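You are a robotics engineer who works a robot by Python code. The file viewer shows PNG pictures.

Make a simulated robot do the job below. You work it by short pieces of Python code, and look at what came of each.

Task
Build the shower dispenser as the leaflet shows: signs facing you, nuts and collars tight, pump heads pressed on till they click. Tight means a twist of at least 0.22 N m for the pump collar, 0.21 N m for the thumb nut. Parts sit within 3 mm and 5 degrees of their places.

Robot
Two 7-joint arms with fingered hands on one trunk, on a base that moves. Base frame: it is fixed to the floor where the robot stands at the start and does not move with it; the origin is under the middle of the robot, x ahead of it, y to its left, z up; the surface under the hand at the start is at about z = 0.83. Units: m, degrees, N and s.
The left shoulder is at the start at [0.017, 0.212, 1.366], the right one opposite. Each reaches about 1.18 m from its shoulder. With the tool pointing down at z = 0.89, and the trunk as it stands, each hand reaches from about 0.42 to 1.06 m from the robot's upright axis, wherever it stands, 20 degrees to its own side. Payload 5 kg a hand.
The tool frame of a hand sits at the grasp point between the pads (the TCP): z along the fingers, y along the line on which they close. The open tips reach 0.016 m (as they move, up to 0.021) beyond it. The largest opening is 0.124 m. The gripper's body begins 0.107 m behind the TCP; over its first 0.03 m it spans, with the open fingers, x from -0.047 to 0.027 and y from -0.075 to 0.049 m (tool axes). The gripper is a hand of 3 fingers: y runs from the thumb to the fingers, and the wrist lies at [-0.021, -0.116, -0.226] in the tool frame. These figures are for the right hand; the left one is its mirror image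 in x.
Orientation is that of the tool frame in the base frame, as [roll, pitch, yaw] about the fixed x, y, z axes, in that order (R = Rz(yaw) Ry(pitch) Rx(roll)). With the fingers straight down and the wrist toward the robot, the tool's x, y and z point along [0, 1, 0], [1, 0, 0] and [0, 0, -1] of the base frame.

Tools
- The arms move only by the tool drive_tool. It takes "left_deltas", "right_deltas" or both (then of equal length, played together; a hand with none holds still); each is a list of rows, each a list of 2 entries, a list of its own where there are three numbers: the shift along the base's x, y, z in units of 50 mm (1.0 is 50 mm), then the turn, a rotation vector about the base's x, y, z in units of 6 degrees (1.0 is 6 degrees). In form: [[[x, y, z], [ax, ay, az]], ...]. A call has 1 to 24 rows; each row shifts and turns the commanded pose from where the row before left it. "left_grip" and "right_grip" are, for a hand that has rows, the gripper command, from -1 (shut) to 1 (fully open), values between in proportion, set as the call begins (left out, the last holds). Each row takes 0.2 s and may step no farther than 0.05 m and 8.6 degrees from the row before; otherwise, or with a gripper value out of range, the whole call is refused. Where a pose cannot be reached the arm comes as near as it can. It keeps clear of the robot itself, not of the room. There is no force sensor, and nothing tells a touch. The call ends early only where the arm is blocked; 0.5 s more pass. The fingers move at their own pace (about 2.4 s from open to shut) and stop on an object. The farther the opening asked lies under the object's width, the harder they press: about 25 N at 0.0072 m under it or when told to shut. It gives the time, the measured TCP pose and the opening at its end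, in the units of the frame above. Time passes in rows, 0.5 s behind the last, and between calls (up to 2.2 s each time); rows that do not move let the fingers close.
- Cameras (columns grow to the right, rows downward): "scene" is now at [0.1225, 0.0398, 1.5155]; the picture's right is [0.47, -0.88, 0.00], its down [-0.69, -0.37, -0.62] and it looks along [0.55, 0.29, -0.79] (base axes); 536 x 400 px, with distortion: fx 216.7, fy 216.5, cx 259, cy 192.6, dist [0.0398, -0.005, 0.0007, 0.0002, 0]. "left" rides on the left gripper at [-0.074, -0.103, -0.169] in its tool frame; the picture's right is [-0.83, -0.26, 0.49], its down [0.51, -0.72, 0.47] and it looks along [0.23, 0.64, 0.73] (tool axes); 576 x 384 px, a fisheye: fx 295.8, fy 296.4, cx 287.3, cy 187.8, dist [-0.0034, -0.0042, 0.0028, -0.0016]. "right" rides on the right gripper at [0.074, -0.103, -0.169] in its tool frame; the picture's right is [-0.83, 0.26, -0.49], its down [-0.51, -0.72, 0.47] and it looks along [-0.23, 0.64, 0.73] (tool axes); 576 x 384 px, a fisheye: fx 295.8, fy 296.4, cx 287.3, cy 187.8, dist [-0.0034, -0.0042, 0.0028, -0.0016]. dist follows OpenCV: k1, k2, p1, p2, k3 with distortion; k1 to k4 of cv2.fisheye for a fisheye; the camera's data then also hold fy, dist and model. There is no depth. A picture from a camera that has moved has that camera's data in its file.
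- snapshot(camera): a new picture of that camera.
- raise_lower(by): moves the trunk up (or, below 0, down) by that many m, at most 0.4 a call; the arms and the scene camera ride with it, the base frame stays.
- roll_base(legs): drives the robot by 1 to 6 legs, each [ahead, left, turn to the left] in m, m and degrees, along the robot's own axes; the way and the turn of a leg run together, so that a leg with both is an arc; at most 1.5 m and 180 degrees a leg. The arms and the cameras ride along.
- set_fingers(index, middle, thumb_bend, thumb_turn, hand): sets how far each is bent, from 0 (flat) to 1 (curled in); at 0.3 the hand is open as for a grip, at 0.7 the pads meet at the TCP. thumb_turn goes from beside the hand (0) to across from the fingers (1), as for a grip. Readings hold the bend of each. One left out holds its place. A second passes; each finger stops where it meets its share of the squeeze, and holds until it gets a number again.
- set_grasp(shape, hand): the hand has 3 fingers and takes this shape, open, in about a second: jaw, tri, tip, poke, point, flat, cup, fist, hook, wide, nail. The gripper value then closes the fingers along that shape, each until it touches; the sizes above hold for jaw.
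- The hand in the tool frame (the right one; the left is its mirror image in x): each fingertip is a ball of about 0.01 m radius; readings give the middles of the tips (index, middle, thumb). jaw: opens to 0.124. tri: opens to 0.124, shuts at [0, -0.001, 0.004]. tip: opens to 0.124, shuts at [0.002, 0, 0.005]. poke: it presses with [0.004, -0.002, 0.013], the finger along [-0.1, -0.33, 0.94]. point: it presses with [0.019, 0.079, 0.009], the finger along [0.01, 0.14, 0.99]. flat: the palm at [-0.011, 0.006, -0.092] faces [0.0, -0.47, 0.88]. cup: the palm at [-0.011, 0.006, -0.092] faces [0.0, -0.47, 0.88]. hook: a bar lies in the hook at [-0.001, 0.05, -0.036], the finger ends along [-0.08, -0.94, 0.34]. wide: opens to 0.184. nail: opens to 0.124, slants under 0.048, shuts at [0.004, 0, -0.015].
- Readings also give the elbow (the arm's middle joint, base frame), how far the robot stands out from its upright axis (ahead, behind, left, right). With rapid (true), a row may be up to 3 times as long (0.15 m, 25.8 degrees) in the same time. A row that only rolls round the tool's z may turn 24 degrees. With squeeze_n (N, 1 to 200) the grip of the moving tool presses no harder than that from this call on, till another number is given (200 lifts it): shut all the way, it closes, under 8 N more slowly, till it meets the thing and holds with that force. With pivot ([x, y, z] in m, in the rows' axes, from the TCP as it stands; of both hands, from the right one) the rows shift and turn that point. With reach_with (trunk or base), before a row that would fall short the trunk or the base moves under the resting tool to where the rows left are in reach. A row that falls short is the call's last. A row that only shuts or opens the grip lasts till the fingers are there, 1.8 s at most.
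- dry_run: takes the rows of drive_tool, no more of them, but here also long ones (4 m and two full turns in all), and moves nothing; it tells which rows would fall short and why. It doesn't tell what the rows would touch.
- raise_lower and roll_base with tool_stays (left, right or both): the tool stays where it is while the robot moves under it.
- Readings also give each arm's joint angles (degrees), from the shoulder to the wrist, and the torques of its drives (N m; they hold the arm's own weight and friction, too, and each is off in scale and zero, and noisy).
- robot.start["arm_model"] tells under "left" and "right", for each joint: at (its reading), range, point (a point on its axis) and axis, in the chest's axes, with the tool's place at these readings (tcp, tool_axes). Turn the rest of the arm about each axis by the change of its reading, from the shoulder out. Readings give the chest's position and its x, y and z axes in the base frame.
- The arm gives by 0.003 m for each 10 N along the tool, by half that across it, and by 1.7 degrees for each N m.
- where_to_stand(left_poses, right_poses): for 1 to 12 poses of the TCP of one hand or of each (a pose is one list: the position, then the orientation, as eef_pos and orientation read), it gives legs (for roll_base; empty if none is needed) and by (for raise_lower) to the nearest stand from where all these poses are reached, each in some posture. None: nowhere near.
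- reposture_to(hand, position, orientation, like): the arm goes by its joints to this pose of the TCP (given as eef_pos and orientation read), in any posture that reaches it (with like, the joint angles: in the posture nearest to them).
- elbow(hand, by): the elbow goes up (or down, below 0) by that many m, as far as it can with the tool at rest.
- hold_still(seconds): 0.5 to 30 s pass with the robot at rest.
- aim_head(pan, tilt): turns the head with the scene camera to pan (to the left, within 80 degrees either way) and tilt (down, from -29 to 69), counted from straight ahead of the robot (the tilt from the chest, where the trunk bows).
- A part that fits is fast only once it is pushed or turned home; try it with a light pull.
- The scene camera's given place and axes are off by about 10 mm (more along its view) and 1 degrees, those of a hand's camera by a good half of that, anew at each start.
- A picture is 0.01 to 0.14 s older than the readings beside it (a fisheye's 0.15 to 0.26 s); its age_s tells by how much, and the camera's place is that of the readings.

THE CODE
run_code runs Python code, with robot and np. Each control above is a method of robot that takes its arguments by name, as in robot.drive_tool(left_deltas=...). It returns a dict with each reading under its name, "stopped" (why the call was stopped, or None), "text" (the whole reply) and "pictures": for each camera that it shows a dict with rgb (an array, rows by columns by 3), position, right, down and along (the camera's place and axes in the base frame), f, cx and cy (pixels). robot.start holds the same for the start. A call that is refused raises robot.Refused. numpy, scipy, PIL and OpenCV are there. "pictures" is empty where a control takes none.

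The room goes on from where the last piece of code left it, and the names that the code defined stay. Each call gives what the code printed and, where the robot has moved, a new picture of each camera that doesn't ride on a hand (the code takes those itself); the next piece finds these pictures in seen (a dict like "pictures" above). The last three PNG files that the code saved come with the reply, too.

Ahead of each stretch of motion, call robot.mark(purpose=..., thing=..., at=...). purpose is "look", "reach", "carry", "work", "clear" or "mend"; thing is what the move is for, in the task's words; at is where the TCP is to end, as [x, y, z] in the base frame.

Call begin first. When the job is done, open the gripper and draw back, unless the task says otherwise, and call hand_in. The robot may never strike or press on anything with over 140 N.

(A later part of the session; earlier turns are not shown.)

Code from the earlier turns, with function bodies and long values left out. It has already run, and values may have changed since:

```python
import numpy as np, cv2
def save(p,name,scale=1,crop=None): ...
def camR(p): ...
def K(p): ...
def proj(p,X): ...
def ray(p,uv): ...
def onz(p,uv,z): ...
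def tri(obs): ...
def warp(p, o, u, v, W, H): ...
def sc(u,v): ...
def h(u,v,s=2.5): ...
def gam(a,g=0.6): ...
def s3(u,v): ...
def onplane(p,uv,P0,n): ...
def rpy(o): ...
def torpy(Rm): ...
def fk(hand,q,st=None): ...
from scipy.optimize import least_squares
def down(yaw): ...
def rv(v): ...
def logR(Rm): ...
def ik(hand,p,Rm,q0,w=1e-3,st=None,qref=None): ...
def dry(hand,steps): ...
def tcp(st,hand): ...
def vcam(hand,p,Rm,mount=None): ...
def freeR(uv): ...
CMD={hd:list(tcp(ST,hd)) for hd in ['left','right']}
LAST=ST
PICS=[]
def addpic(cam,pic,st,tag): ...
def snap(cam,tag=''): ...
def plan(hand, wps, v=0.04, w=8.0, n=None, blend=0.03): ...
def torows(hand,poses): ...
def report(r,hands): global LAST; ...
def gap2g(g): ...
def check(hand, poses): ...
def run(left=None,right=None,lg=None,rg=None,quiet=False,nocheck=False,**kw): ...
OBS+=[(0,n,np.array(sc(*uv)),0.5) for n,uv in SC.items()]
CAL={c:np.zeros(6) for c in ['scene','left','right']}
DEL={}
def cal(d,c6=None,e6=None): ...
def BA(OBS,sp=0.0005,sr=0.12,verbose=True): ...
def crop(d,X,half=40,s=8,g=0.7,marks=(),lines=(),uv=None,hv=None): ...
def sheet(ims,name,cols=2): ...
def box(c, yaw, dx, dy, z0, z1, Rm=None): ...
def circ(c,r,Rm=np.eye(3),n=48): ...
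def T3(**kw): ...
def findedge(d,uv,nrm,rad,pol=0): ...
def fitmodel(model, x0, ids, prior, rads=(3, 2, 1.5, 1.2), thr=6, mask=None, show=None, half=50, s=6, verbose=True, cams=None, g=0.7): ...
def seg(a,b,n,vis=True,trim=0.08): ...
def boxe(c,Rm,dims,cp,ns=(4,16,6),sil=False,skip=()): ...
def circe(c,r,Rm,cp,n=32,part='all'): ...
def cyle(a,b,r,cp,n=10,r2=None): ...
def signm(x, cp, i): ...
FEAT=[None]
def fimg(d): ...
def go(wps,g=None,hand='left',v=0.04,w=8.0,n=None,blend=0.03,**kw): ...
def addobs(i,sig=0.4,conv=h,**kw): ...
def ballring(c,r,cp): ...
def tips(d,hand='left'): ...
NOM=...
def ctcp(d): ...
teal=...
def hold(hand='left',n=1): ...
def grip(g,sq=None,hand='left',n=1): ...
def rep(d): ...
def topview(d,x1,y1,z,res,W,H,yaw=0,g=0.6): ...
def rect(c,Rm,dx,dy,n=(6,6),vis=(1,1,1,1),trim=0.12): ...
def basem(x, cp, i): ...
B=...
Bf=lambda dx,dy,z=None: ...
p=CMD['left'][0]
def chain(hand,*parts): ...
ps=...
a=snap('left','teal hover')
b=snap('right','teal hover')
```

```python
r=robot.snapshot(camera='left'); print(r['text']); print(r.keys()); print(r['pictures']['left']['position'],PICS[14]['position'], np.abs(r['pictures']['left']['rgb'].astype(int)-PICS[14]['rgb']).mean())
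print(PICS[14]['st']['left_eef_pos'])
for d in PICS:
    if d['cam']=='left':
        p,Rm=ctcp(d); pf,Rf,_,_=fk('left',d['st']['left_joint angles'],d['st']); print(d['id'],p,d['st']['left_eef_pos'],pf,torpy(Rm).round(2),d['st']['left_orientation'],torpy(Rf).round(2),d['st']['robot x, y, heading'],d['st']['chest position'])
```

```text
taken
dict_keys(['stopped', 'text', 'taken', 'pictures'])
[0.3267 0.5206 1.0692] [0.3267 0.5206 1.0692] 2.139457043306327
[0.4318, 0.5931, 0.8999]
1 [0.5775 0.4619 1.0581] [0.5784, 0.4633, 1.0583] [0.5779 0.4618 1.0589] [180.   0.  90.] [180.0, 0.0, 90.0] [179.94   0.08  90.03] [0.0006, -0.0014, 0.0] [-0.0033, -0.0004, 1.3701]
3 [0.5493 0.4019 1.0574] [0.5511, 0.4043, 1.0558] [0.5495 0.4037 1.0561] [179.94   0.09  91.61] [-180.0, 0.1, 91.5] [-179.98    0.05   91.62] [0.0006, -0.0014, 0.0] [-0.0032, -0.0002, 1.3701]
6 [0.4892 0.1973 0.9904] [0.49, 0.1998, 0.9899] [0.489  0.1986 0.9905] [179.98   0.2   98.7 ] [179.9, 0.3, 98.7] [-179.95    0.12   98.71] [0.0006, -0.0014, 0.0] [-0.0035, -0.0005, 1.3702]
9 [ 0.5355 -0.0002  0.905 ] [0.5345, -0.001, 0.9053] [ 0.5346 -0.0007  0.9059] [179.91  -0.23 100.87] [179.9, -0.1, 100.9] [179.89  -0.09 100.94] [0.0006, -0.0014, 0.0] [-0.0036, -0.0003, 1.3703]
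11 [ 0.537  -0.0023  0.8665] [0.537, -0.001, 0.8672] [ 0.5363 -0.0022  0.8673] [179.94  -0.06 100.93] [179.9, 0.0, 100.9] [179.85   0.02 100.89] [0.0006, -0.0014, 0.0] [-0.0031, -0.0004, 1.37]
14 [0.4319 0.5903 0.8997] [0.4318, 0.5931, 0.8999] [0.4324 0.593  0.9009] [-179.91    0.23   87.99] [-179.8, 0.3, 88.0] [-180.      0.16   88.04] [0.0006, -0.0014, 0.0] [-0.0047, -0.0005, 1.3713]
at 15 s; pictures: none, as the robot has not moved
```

```python
def snap(cam,tag='',n=4):
    rs=[robot.snapshot(camera=cam)['pictures'][cam] for k in range(n)]
    pic=dict(rs[-1]); pic['rgb']=np.mean([q['rgb'] for q in rs],0).round().astype(np.uint8)
    d=addpic(cam,pic,LAST,tag); d['cmd']={k:(v[0].copy(),v[1].copy()) for k,v in CMD.items()}; print('pic',d['id'],cam,tag); return d
cm={1:([0.5784,0.4633,1.0583],90),3:([0.5497,0.4035,1.0553],91.83),6:([0.49,0.2,0.99],99),9:([0.535,0,0.905],101),11:([0.5358,-0.001,0.867],101),14:([0.4317,0.593,0.9],88)}
for i,(pp,yw) in cm.items(): PICS[i]['cmd']={'left':(np.array(pp),down(yw))}
addobs(14,lBR=(1000,117),lTL=(94,222),bBR=(1135,207),bFR=(1301,366),bFL=(609,754),holeL=(1222,64),h1=(1267,26),head1=(1324,88),head2=(1363,40),p3BL=(967,332),p3BR=(1074,269),p3FR=(1152,353),p2BL=(805,435),p2BR=(919,363),p2FR=(981,461),p1BR=(759,460),p1FR=(801,568))
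addobs(1,p3BL=(930,872),p3BR=(1025,838),p3FR=(1060,927),p2BL=(800,918),p2BR=(893,889),p1BR=(768,930))
addobs(3,p3BL=(804,864),p3BR=(893,835),p3FR=(920,928),p2BL=(688,897),p2BR=(770,877),p1BR=(658,907))
addobs(6,p3BR=(484,786),p3FR=(486,868),p2BR=(406,796),p2FR=(405,871),p1BR=(347,804),p1FR=(344,871),bFR=(539,928))
addobs(0,conv=sc,sig=0.5,lTL=(166,80))
SRC=['cam']
def cal(d,c6=None,e6=None):
    c6=CAL[d['cam']] if c6 is None else c6
    e6=DEL.get(d['id'],np.zeros(6)) if e6 is None else e6
    key='base'+SRC[0]
    if key not in d:
        C=camR(d); U,_,Vt=np.linalg.svd(C); C=U@Vt; pos=d['position']
        if d['cam']=='left' and SRC[0]!='cam':
            t,M=NOM['left']; U,_,Vt=np.linalg.svd(M); M=U@Vt
            pc,Rc=ctcp(d); pe,Re=tcp(d['st'],'left'); pm,Rm_=d['cmd']['left']
            if SRC[0]=='eef': p,Rm=pe,Re
            elif SRC[0]=='cmd': p,Rm=pm,Rm_
            else: p,Rm=(pe+pc+[0,0.0015,0])/2, rv(logR(Re@Rc.T)/2)@Rc
            pos=p+Rm@t; C=Rm@M
        d[key]=(pos,C)
    pos,C=d[key]
    pos=pos+C@c6[:3]+e6[:3]; C2=rv(e6[3:])@C@rv(c6[3:])
    o={k:d[k] for k in ('f','fy','cx','cy','dist','model')}; o.update(position=pos,right=C2[:,0],down=C2[:,1],along=C2[:,2]); return o
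for s_ in ['cam','cmd','eef','avg']:
    SRC[0]=s_; print('==',s_); BA(OBS,sp=0.0008,sr=0.1,verbose=False)
```

```text
== cam
scene [-0.0009  0.0007  0.0128  0.5615 -0.5988 -0.1206] sd [0.0049 0.0056 0.0037 0.3899 0.2847 0.1899]
left [ 0.003   0.0041 -0.0052 -0.1073 -0.1234 -0.2225] sd [0.0026 0.0036 0.0027 0.1828 0.1504 0.1284]
right [ 0.0008 -0.0038 -0.0007  0.1623 -0.1519  0.8865] sd [0.0033 0.0033 0.0028 0.2251 0.2077 0.1489]
0 rms 0.22 [ 0.      0.     -0.0001  0.0059 -0.003   0.0045] []
1 rms 0.28 [-0.0001 -0.0008  0.0004 -0.0328  0.0213  0.0605] []
2 rms 0.2 [-0.0008 -0.      0.0002  0.0312  0.0798  0.0154] []
3 rms 0.26 [ 0.0001  0.0006 -0.001   0.009  -0.0052 -0.0087] []
4 rms 0.31 [ 0.0005  0.0003 -0.0002 -0.0125 -0.0236  0.0499] []
6 rms 0.34 [-0.0003  0.0002  0.0002 -0.0326 -0.0063 -0.022 ] []
7 rms 0.11 [ 0.0003 -0.0002  0.0001  0.032  -0.0106 -0.0971] []
9 rms 0.19 [ 0.0001 -0.0005  0.0003 -0.0217 -0.0037 -0.0054] []
14 rms 0.22 [ 0.0001  0.0004  0.      0.0835 -0.0184 -0.0146] []
== cmd
scene [-0.0016  0.0005  0.0119  0.5222 -0.6653 -0.0683] sd [0.0049 0.0056 0.0037 0.3903 0.2858 0.1908]
left [ 0.0028  0.0044 -0.0063 -0.1012  0.0215 -0.0958] sd [0.0026 0.0036 0.0028 0.1857 0.1517 0.131 ]
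right [ 0.0001 -0.0039 -0.0012  0.093  -0.2143  0.8792] sd [0.0033 0.0033 0.0028 0.2255 0.2107 0.1497]
0 rms 0.22 [ 0.      0.     -0.0001  0.0064 -0.0023  0.0044] []
1 rms 0.3 [-0.0001 -0.0005 -0.0003  0.0107  0.0524  0.1824] []
2 rms 0.2 [-0.0008  0.      0.0002  0.033   0.0771  0.0255] []
3 rms 0.26 [-0.      0.0009  0.0004  0.0033 -0.0599 -0.0658] []
4 rms 0.3 [ 0.0005  0.0003 -0.0002 -0.0112 -0.0229  0.0583] []
6 rms 0.35 [-0.0008 -0.0007  0.0001 -0.1181  0.0141 -0.1275] [('teal', [-0.4, -1.0])]
7 rms 0.1 [ 0.0004 -0.0002  0.0001  0.0322  0.0014 -0.1171] []
9 rms 0.22 [ 0.0002  0.      0.0001  0.0773  0.0122 -0.0384] []
14 rms 0.22 [ 0.0005  0.0001 -0.0003  0.0108 -0.0197  0.0821] []
== eef
scene [-0.0022 -0.0014  0.0117  0.4003 -0.5923 -0.0224] sd [0.0049 0.0056 0.0037 0.3873 0.2843 0.1908]
left [ 0.0026  0.0037 -0.0055 -0.2382  0.0296 -0.0934] sd [0.0026 0.0036 0.0027 0.1852 0.1503 0.1298]
right [ 0.0001 -0.0049 -0.0017 -0.0532 -0.1174  0.8709] sd [0.0033 0.0033 0.0028 0.2259 0.208  0.1495]
0 rms 0.22 [ 0.      0.     -0.      0.0057 -0.0014  0.0037] []
1 rms 0.29 [ 0.0002 -0.0003 -0.0002 -0.034   0.0119  0.0385] []
2 rms 0.2 [-0.0007  0.      0.0001  0.0325  0.0812  0.0103] []
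3 rms 0.26 [-0.0004  0.0001  0.0001 -0.0443 -0.0402  0.0629] []
4 rms 0.3 [ 0.0005  0.0003 -0.0002 -0.0068 -0.0162  0.0478] []
6 rms 0.34 [-0.0009 -0.0007  0.0004 -0.0353  0.0411 -0.064 ] []
7 rms 0.12 [ 0.0003 -0.0003  0.0001  0.0235 -0.0173 -0.0994] []
9 rms 0.2 [ 0.0005  0.0003 -0.0001  0.0218  0.0088 -0.0282] []
14 rms 0.22 [ 0.0004  0.0004 -0.0003  0.09   -0.0211 -0.0045] []
== avg
scene [-0.0018 -0.0003  0.0122  0.4809 -0.6041 -0.0779] sd [0.0049 0.0056 0.0037 0.3881 0.2843 0.1899]
left [ 0.0033  0.0038 -0.0056 -0.1779 -0.0514 -0.164 ] sd [0.0026 0.0036 0.0027 0.1833 0.1492 0.1284]
right [ 0.0002 -0.0044 -0.0014  0.0544 -0.1408  0.8722] sd [0.0033 0.0033 0.0028 0.2249 0.2078 0.1487]
0 rms 0.22 [ 0.      0.     -0.0001  0.0058 -0.0022  0.0042] []
1 rms 0.28 [ 0.     -0.0005  0.0001 -0.0334  0.0153  0.0491] []
2 rms 0.2 [-0.0008  0.      0.0001  0.0326  0.0797  0.0141] []
3 rms 0.26 [-0.0002  0.0004 -0.0004 -0.0168 -0.0221  0.027 ] []
4 rms 0.3 [ 0.0005  0.0003 -0.0002 -0.0093 -0.0208  0.0499] []
6 rms 0.34 [-0.0006 -0.0003  0.0003 -0.0342  0.0184 -0.0428] []
7 rms 0.11 [ 0.0003 -0.0002  0.0001  0.0268 -0.0116 -0.1   ] []
9 rms 0.19 [ 0.0003 -0.0001  0.0001  0.0001  0.0024 -0.0171] []
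14 rms 0.22 [ 0.0003  0.0004 -0.0001  0.0861 -0.02   -0.0095] []
at 15 s; pictures: none, as the robot has not moved
```

```python
SRC[0]='avg'
def atcp(d):
    pc,Rc=ctcp(d); pe,Re=tcp(d['st'],'left'); return (pe+pc+[0,0.0015,0])/2, rv(logR(Re@Rc.T)/2)@Rc
def park(d):
    # right camera parked: reuse pose of pic 7
    cal(PICS[7]); d['baseavg']=PICS[7]['baseavg']; DEL[d['id']]=DEL[7].copy(); return d
for i in (10,12,15): park(PICS[i])
def poly(pts,s=2.5):
    M=np.zeros((384,576),np.uint8); cv2.fillPoly(M,[np.round(np.array(pts)/s).astype(np.int32)],1); return M
HM=poly([(0,440),(130,365),(270,335),(430,250),(510,255),(560,310),(620,385),(660,400),(690,475),(735,520),(745,640),(750,700),(640,750),(560,750),(370,640),(300,770),(150,860),(110,960),(0,960)])
def notin(M,uv):
    u=np.clip(np.round(uv[:,0]).astype(int),0,575); v=np.clip(np.round(uv[:,1]).astype(int),0,383); return M[v,u]==0
SM=poly([(690,600),(760,555),(815,610),(740,655)])
mk=lambda i,uv,X:(notin(HM,uv)&notin(SM,uv)) if i==14 else np.ones(len(uv),bool)
B=fitmodel(basem,B,[1,3,6,14],[.003,.003,.003,1,.003,.003,.003,.002,.001,.003,.001,.001],rads=(2,1.5,1.2),thr=4,mask=mk,show=True,half=(150,110),s=5)
fitmodel.ims[-1].save('a.png')
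B14=fitmodel(basem,B,[14],[.003,.003,0,1,.003,.003,.003,.002,0,.003,.001,.001],rads=(1.5,1.2),thr=4,mask=mk)
FEAT[0]='teal'
t0=fitmodel(signm,teal,[6,4,2,7,9],[.003,.003,.003,3,1,.003,.0005,.003],mask=lambda i,uv,X:(uv[:,0]>300)|(i!=9))
FEAT[0]=None
print(atcp(PICS[11])[0],atcp(PICS[14])[0])
```

```text
fit [ 0.4754  0.5212  0.8554 -1.9517  0.2776  0.0982 -0.0116  0.0512  0.0719 -0.0476  0.0516  0.0055] 
 sd [0.0001 0.0001 0.0001 0.0341 0.0003 0.0001 0.0001 0.0001 0.0001 0.0001 0.0002 0.0001] n [95, 109, 225, 193] med px 0.19
fit [ 0.4756  0.5212  0.8554 -1.9749  0.2776  0.0981 -0.0118  0.0517  0.0719 -0.0479  0.0516  0.0055] 
 sd [0.0001 0.0001 0.     0.0435 0.0004 0.0001 0.0001 0.0001 0.     0.0001 0.0002 0.0001] n [182] med px 0.06
fit [ 0.5357 -0.0011  0.8684 11.2998  5.2565  0.0471  0.0042  0.0192] 
 sd [0.0002 0.0001 0.0002 0.2645 0.9975 0.0003 0.0003 0.0003] n [46, 48, 48, 48, 29] med px 0.15
[ 0.537  -0.0009  0.8668] [0.4319 0.5924 0.8998]
at 15 s; pictures: a.png
```

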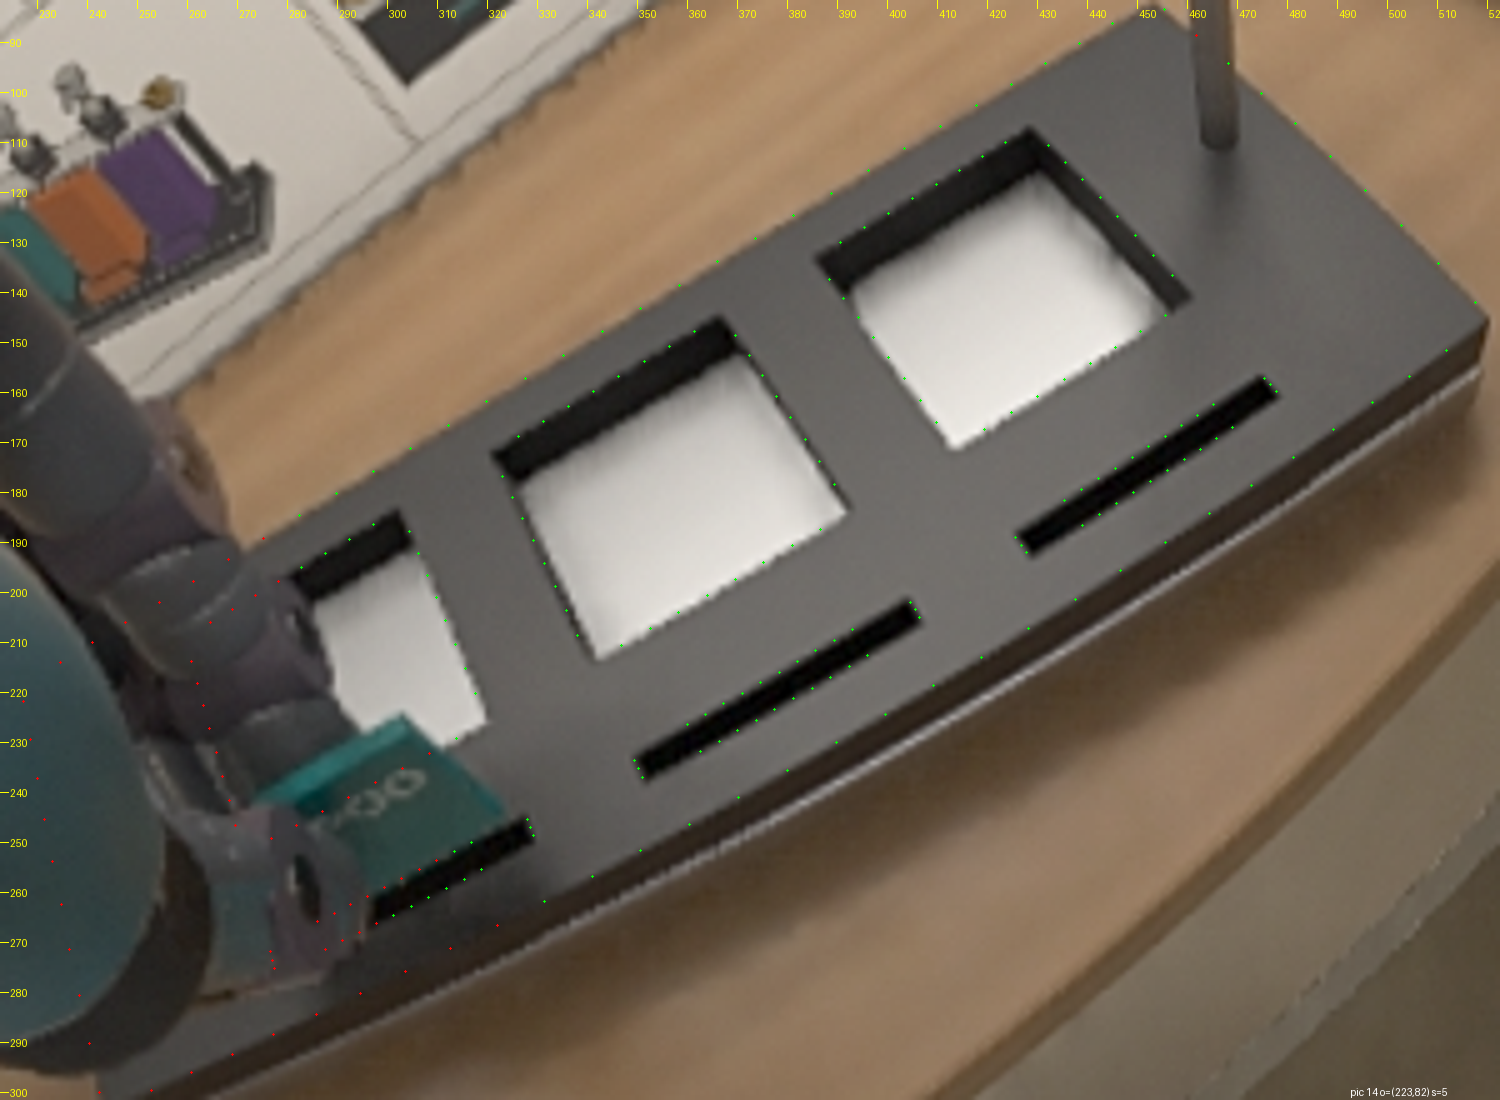

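```python
def signm2(x,cp,i,sil=False):
    # x,y,ztop,yaw,lean,roll,L,T,H
    Rm=rv([0,0,x[3]])@rv([x[5],x[4],0]); c=np.array(x[:3])-Rm[:,2]*x[8]/2
    return boxe(c,Rm,[x[7],x[6],x[8]],cp,ns=(2,24,12),sil=sil)
def smask(i,uv,X):
    if PICS[i]['cam']=='left': return (uv[:,0]>298)|((uv[:,0]>277)&(uv[:,1]<241))
    return np.ones(len(uv),bool)
# in the holder, several views
th=fitmodel(lambda x,cp,i:signm2(x,cp,i,True),[0.5357,-0.0011,0.869,11.3,2,0,0.05,0.004,0.021],[6,4,2,7,9],[.003,.003,.003,3,2,0,.002,.0003,.002],rads=(1.2,1,1),mask=lambda i,uv,X:(uv[:,0]>300)|(i!=9))
t11=fitmodel(signm2,th,[11],[.003,.003,0,3,3,0,0,.0003,0],rads=(2,1.2,1),mask=smask,show=True,half=35,s=10); i1=fitmodel.ims
dz=atcp(PICS[14])[0][2]-atcp(PICS[11])[0][2]
t14=fitmodel(signm2,[0.431,0.592,th[2]+dz,-2,0,0,th[6],0.004,0.03],[14],[.003,.003,0,3,3,0.3,0,.0003,.003],rads=(3,2,1.2,1),mask=smask,show=True,half=35,s=10); i2=fitmodel.ims
d=PICS[15]; 
im=crop(d,t14[:3],17,20,lines=[l[0] for l in signm2(t14,cal(d)['position'],15) if l[2][0]]+[l[0] for l in basem(B14,cal(d)['position'],15)])
sheet(i1+i2+[im],'a.png')
```

```text
fit [ 0.5354 -0.0012  0.8693 11.4268  5.6708  0.      0.0494  0.004   0.0205] 
 sd [0.0002 0.0001 0.0002 0.2574 0.9019 0.     0.0002 0.0003 0.0002] n [71, 76, 76, 76, 42] med px 0.15
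fit [ 0.5346 -0.0016  0.8693 12.6341  4.8493  0.      0.0494  0.0039  0.0205] 
 sd [0.0002 0.0002 0.     0.891  0.6767 0.     0.     0.0002 0.    ] n [48] med px 0.13
fit [ 0.4297  0.5922  0.9023 -0.3925  1.3356  0.0332  0.0494  0.0038  0.0212] 
 sd [0.0002 0.0002 0.     0.9358 2.0353 0.3001 0.     0.0002 0.0019] n [37] med px 0.1
at 15 s; pictures: a.png
```

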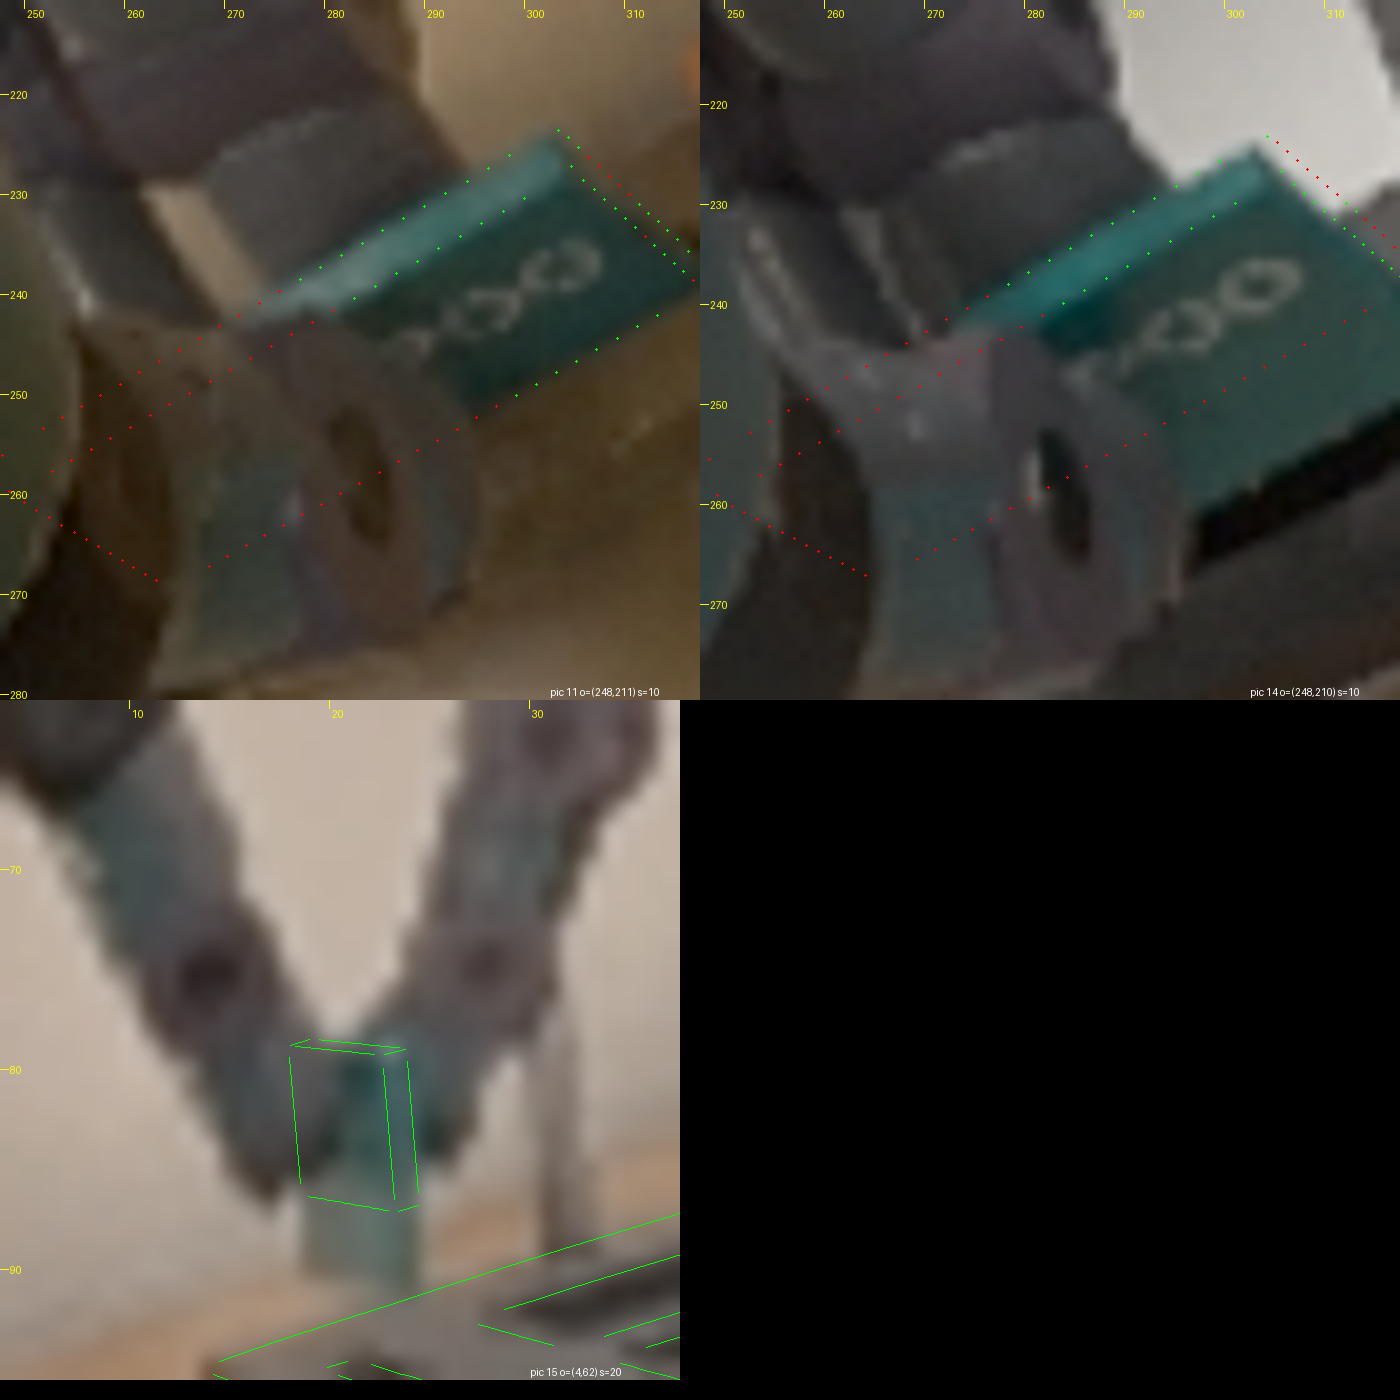

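```python
def signm3(x,cp,i):
    Rm=rv([0,0,x[3]])@rv([x[5],x[4],0]); c=np.array(x[:3])-Rm[:,2]*x[8]/2
    L=boxe(c,Rm,[x[7],x[6],x[8]],cp,ns=(2,24,12),sil=True)
    if PICS[i]['cam']=='left': L.append(seg(x[:3]+Rm@[-x[7]/2,-x[6]/2,0],x[:3]+Rm@[-x[7]/2,x[6]/2,0],24))
    else: L=[(a,b,c_&(a[:,2]<x[2]-0.02)) for a,b,c_ in L]
    return L
t11=fitmodel(signm3,np.r_[0.5346,-0.0005,0.8693,12,4,0,0.05,0.004,0.0205],[11],[.003,.003,0,3,3,0,0,0,0],rads=(1.5,1.2,1),mask=smask,show=True,half=35,s=10); i1=fitmodel.ims
t14=fitmodel(signm3,[0.430,0.593,0.9023,-1,4,0,0.05,0.004,0.031],[14,15],[.003,.003,0,3,3,0.3,0,0,.001],rads=(2,1.2,1),mask=smask,show=True,half=35,s=10); i2=fitmodel.ims
sheet(i1+i2,'a.png')
def signbot(x): return np.array(x[:3])-(rv([0,0,x[3]])@rv([x[5],x[4],0]))[:,2]*x[8]
def slot(Bx,k): return np.array(Bx[:3])+rv([0,0,Bx[3]])@np.array([Bx[9],k*Bx[8],0])
print(signbot(t14),slot(B14,1))
```

```text
fit [ 0.5344 -0.0006  0.8693 12.4013  4.7509  0.      0.05    0.004   0.0205] 
 sd [0.0003 0.0002 0.     0.9606 0.6638 0.     0.     0.     0.    ] n [39] med px 0.08
fit [ 0.4297  0.5937  0.9023 -1.0989  6.0329 -1.1419  0.05    0.004   0.0315] 
 sd [0.0002 0.0002 0.     0.8816 0.5245 0.7301 0.     0.     0.0003] n [44, 34] med px 0.13
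[0.4264 0.5931 0.8709] [0.4302 0.5947 0.8554]
at 15 s; pictures: a.png
```

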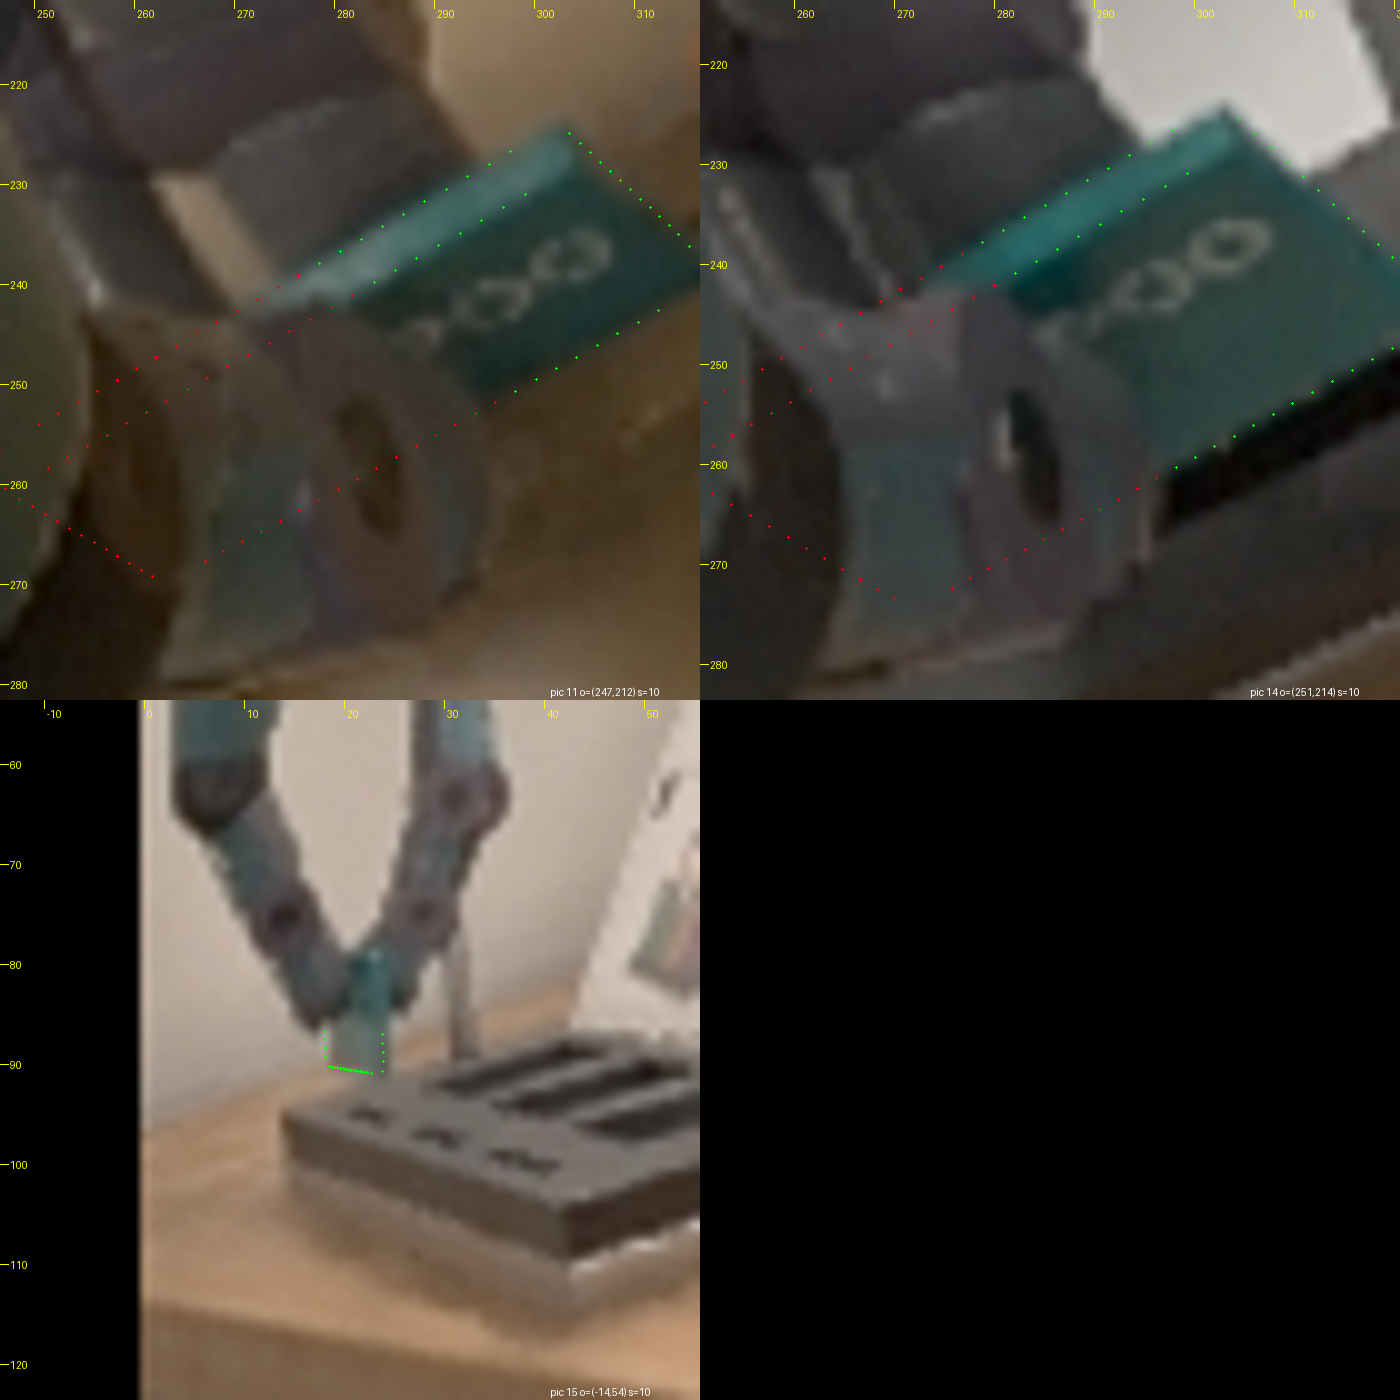

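```python
def regcam(i,curves,rads=(1.5,1.2,1),mask=None,thr=4,free=(0,0,0,.3,.3,0),verbose=True):
    # adjust DEL of a picture (camera-frame small turn / base-frame shift) so that fixed curves fit
    d=PICS[i]; e=DEL.get(i,np.zeros(6)).copy(); C0=camR(cal(d)); y=np.zeros(6); pr=np.array(free,float); fr=pr>0
    def cam(y): return cal(d,None,e+np.r_[y[:3],C0@y[3:]])
    L=curves(cal(d)['position'],i); X=np.vstack([l[0] for l in L]);T=np.vstack([l[1] for l in L]);vis0=np.concatenate([l[2] for l in L])
    for rad in rads:
        c=cam(y); uv=proj(c,X); t=proj(c,X+1e-4*T)-uv; t/=np.linalg.norm(t,axis=1)[:,None]; n=np.stack([t[:,1],-t[:,0]],1)
        vis=vis0&(mask(i,uv,X) if mask else True); off,mag=findedge(d,uv,n,rad); ok=vis&(mag>thr); q=uv[ok]+off[ok,None]*n[ok]
        def f(z):
            yy=y.copy(); yy[fr]=z; return np.r_[((proj(cam(yy),X[ok])-q)*n[ok]).sum(1)/0.3,z/pr[fr]]
        so=least_squares(f,y[fr],loss='cauchy',x_scale=pr[fr]); y[fr]=so.x
    DEL[i]=e+np.r_[y[:3],C0@y[3:]]
    if verbose: print('reg',i,y,'n',ok.sum(),'med',np.median(np.abs(so.fun))*0.3)
def baseside(Bx):
    def f(cp,i):
        Rm=rv([0,0,Bx[3]]); c=np.array(Bx[:3])+Rm@[Bx[6],0,0]
        L=rect(c,Rm,Bx[5],Bx[4],(16,16),vis=(1,0,1,1),trim=0.08)
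        for sy in (1,-1):
            L.append(seg(c+Rm@[-Bx[5]/2,sy*Bx[4]/2,0],c+Rm@[-Bx[5]/2,sy*Bx[4]/2,-0.012],10,trim=0.2))
        L.append(seg(c+Rm@[Bx[5]/2,-Bx[4]/2,0],c+Rm@[Bx[5]/2,-Bx[4]/2,-0.012],10,trim=0.2))
        return L
    return f
B=B14.copy()
regcam(15,baseside(B))
d=PICS[15]
t14=fitmodel(signm3,t14*[1,1,1,1,1,0,1,1,1],[14,15],[.003,.003,0,3,3,0.3,0,0,.001],rads=(1.2,1),mask=smask); print(signbot(t14),slot(B,1))
crop(d,B[:3]+[0,0,0.02],40,16,hv=28,lines=[l[0] for l in baseside(B)(None,15) if l[2][0]]+[l[0] for l in signm3(t14,cal(d)['position'],15)]+[l[0] for l in basem(B,None,15)[4:] if l[2][0]]).save('a.png')
```

```text
reg 15 [ 0.      0.      0.     -0.0848 -0.0072  0.    ] n 72 med 0.08498272548588358
fit [ 0.4297  0.5937  0.9023 -0.4566  4.8729 -0.282   0.05    0.004   0.0325] 
 sd [0.0002 0.0002 0.     0.852  0.5444 0.6234 0.     0.     0.0004] n [44, 34] med px 0.15
[0.4269 0.5935 0.8699] [0.4302 0.5947 0.8554]
at 15 s; pictures: a.png
```

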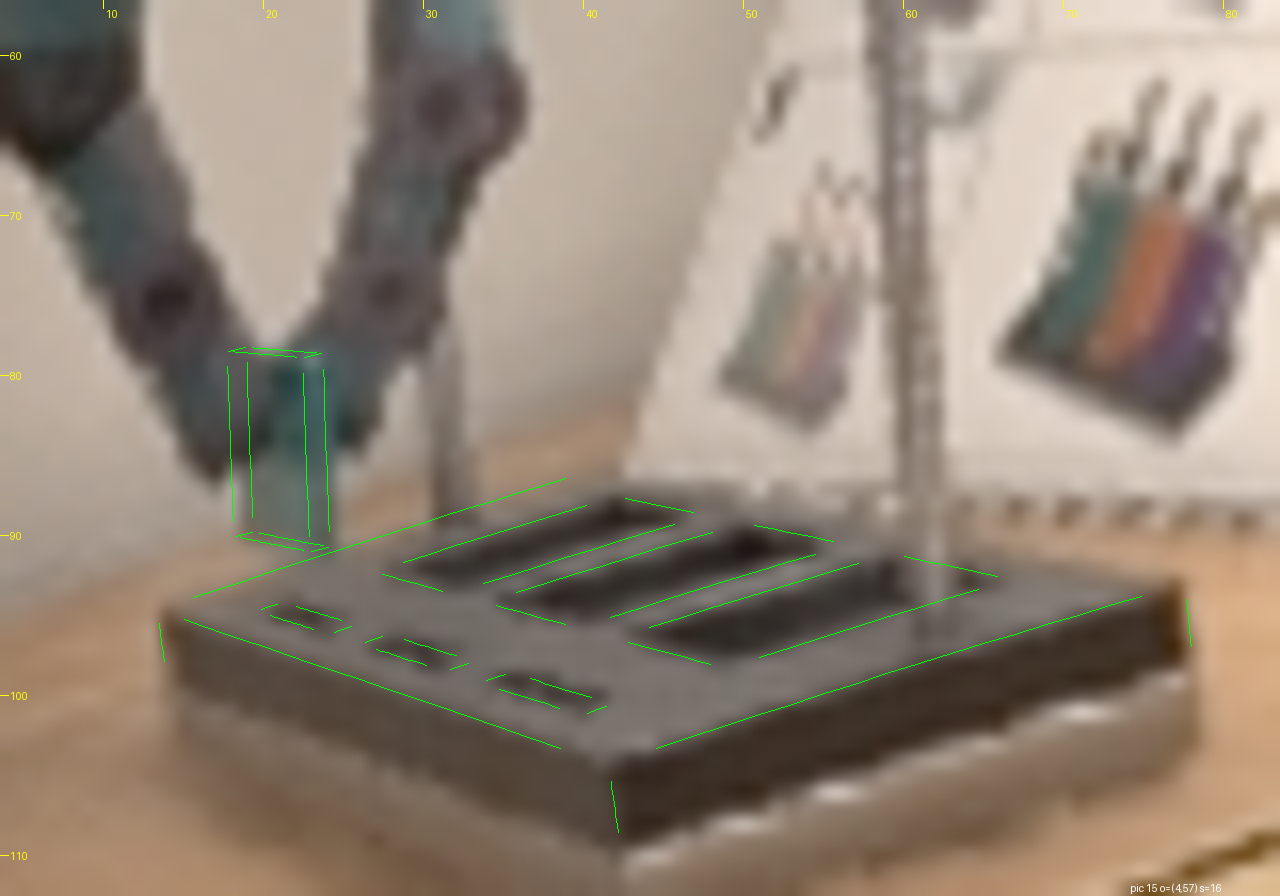

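```python
def moved(dR,src,dst,d=None):
    # new commanded pose so that held point src (seen in picture d) goes to dst while turning by dR
    p,Rm=CMD['left']; pa=atcp(d)[0] if d is not None else p
    return p+(np.array(dst)+dR@(pa-np.array(src))-pa), dR@Rm
def signR(x): return rv([0,0,x[3]])@rv([x[5],x[4],0])
x=t14.copy(); x[3]=-0.8; x[4]=5.2; x[5]=0; x[8]=0.032
dR=rv([0,0,B[3]])@signR(x).T
tgt=moved(dR,signbot(x),slot(B,1)+[0,0,0.003],PICS[14]); print(tgt[0],torpy(tgt[1]))
go([tgt],v=0.01,w=3,blend=0.002)
a=snap('left','teal at slot'); b=park(snap('right','teal at slot'))
def locbase(d,mask,show=None):
    # shift picture's pose so that the known base fits
    regcam(d['id'],lambda cp,i:basem(B,cp,i),rads=(3,2,1.2,1),mask=mask,free=(.001,.001,.001,.15,.15,.15))
mk=lambda i,uv,X:notin(HM,uv)&notin(SM,uv)
locbase(a,mk); regcam(b['id'],baseside(B))
pb=slot(B,1)+[0,0,0.003]
x1=fitmodel(signm3,np.r_[pb+[0,0,0.032],B[3],0,0,0.05,0.004,0.032],[a['id'],b['id']],[.002,.002,.0005,3,3,0.3,0,0,0],rads=(2,1.2,1),mask=smask,show=True,half=40,s=10)
print(signbot(x1)-slot(B,1))
sheet([fitmodel.ims[0],crop(b,pb,20,20,lines=[l[0] for l in basem(B,None,15)[4:] if l[2][0]])],'a.png')
```

```text
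[0.4324 0.594  0.8883] [174.8011  -0.1088  86.83  ]
left t 16.1 pos [0.4322 0.5936 0.8871] err mm [-0.2 -0.4 -1.2] ori [174.7, -0.1, 87.0] err [-0.01 -0.1   0.17] gap 0.0021 elbow [-0.1399, 0.622, 1.173]
pic 16 left teal at slot
pic 17 right teal at slot
reg 16 [-0.0005  0.0007  0.0006  0.0614  0.2293  0.1051] n 181 med 0.06410830722748853
reg 17 [ 0.      0.      0.     -0.053  -0.0065  0.    ] n 73 med 0.12834776037017548
fit [ 0.4312  0.5952  0.8864 -1.3344  0.4554 -0.2425  0.05    0.004   0.032 ] 
 sd [0.0005 0.0003 0.0005 0.7899 0.3779 0.6747 0.     0.     0.    ] n [45, 35] med px 0.13
[ 0.0008  0.0004 -0.001 ]
at 16 s; pictures: scene, a.png
```

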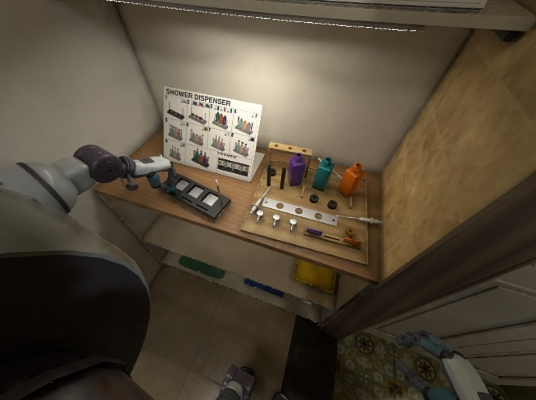

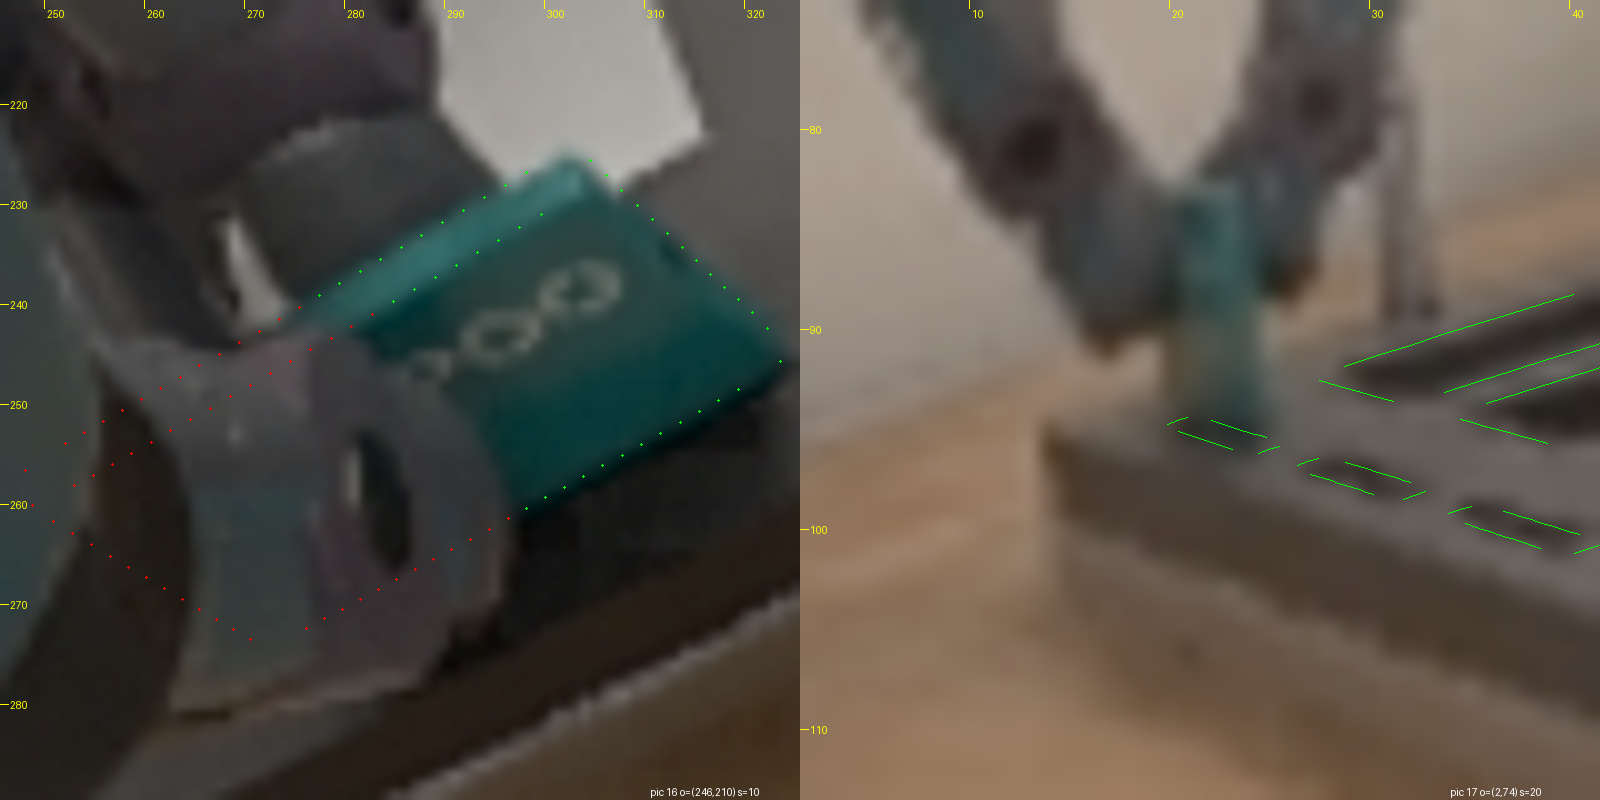

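```python
def xfer(X,i,j):
    a,b=cal(PICS[i]),cal(PICS[j]); return b['position']+camR(b)@(camR(a).T@(np.array(X)-a['position']))
def xferR(Rm,i,j): return camR(cal(PICS[j]))@camR(cal(PICS[i])).T@Rm
print(xfer(signbot(x),14,16)-slot(B,1),torpy(xferR(signR(x),14,16)))
pt=xfer(x[:3],14,16)
x1=fitmodel(signm3,np.r_[pt,B[3],0,0,0.05,0.004,0.032],[16],[.002,.002,0,3,3,0.3,0,0,0],rads=(1.5,1.2,1),mask=smask)
print(signbot(x1)-slot(B,1))
crop(a,pb+[0,-0.015,0.005],28,18,g=0.4,lines=[l[0] for l in rect(slot(B,1),rv([0,0,B[3]]),B[11],B[10],trim=0)]).save('a.png')
crop(a,pb+[0,-0.015,0.005],28,18,g=0.4).save('b.png')
```

```text
[-0.0014 -0.0005  0.0027] [ 0.0052 -0.1533 -1.9815]
fit [ 0.4284  0.5942  0.8901 -2.0046 -0.6618 -0.1355  0.05    0.004   0.032 ] 
 sd [0.0002 0.0002 0.     0.9536 0.3467 0.378  0.     0.     0.    ] n [43] med px 0.06
[-0.0014 -0.0006  0.0027]
at 16 s; pictures: a.png, b.png
```

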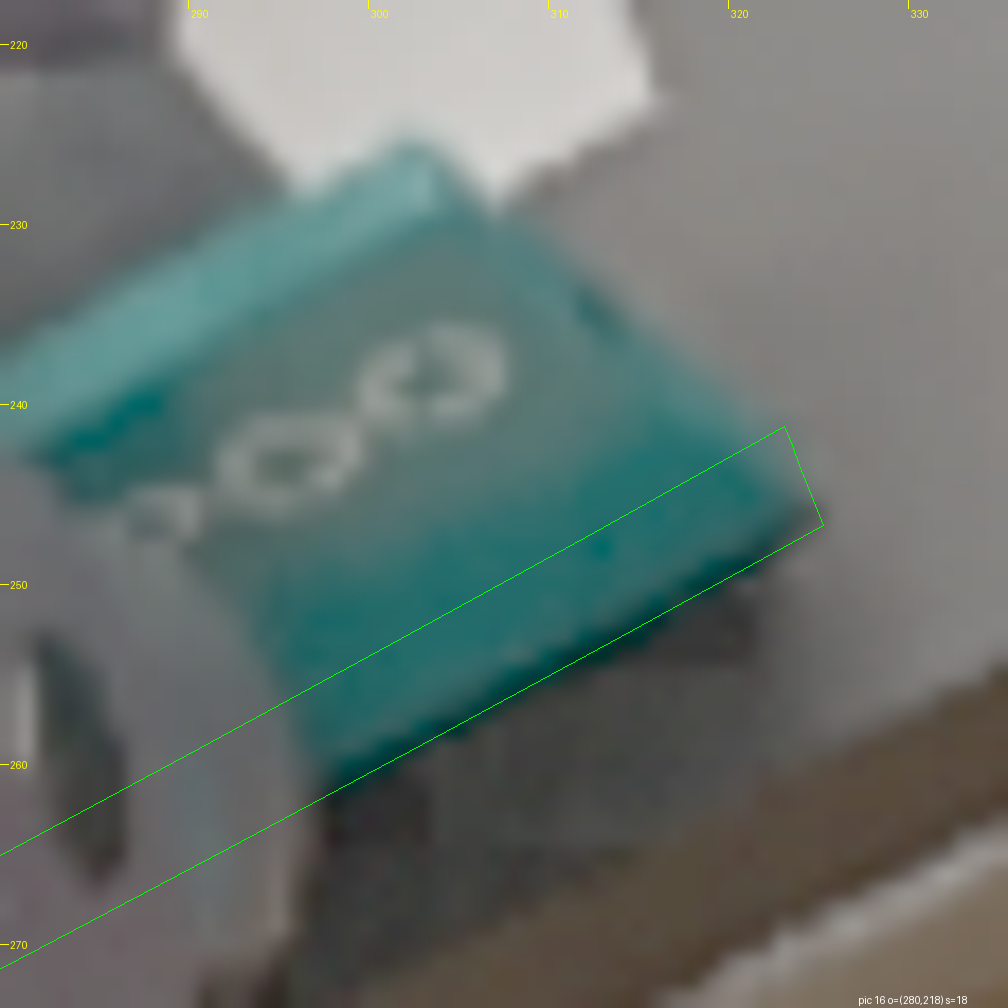

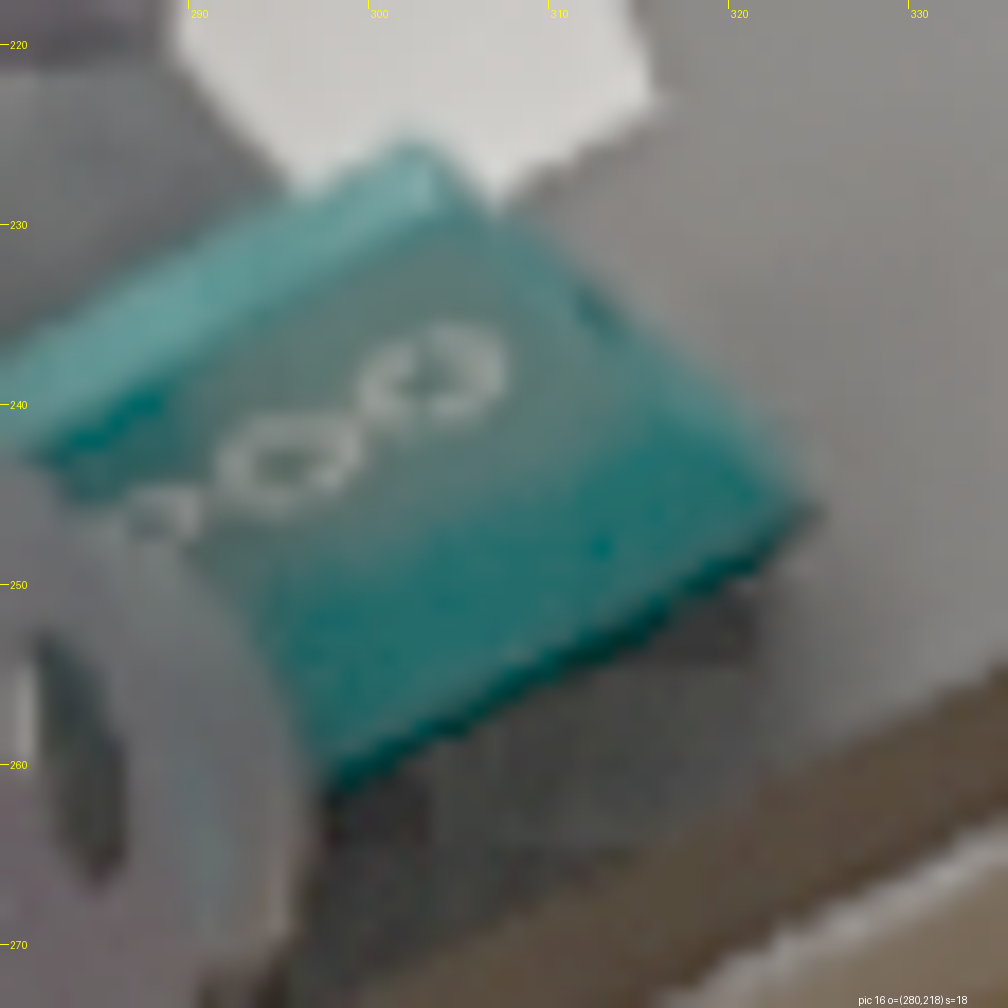

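```python
p,Rm=CMD['left']
ps=[(p+[0.0012,0.0005,-0.0003],Rm)]*2+[(p+[0.0012,0.0005,-z],Rm) for z in (0.003,0.006,0.009,0.012)]
run(ps)
a=snap('left','teal in'); b=park(snap('right','teal in'))
locbase(a,mk)
print(xfer(signbot(x),14,a['id'])-slot(B,1))
sheet([crop(a,pb+[0,-0.015,0.005],40,10,g=0.4),crop(b,pb,20,20)],'a.png')
```

```text
left t 17.6 pos [0.4338 0.5936 0.8852] err mm [ 0.2 -0.9  8.9] ori [174.4, -0.3, 87.1] err [ 0.17 -0.41  0.27] gap 0.0024 elbow [-0.1358, 0.6228, 1.171]
pic 18 left teal in
pic 19 right teal in
reg 18 [-0.0003  0.0005  0.0001  0.0969  0.1254  0.0642] n 173 med 0.04737529195672919
[ 0.0012 -0.0005 -0.0003]
at 18 s; pictures: scene, a.png
```

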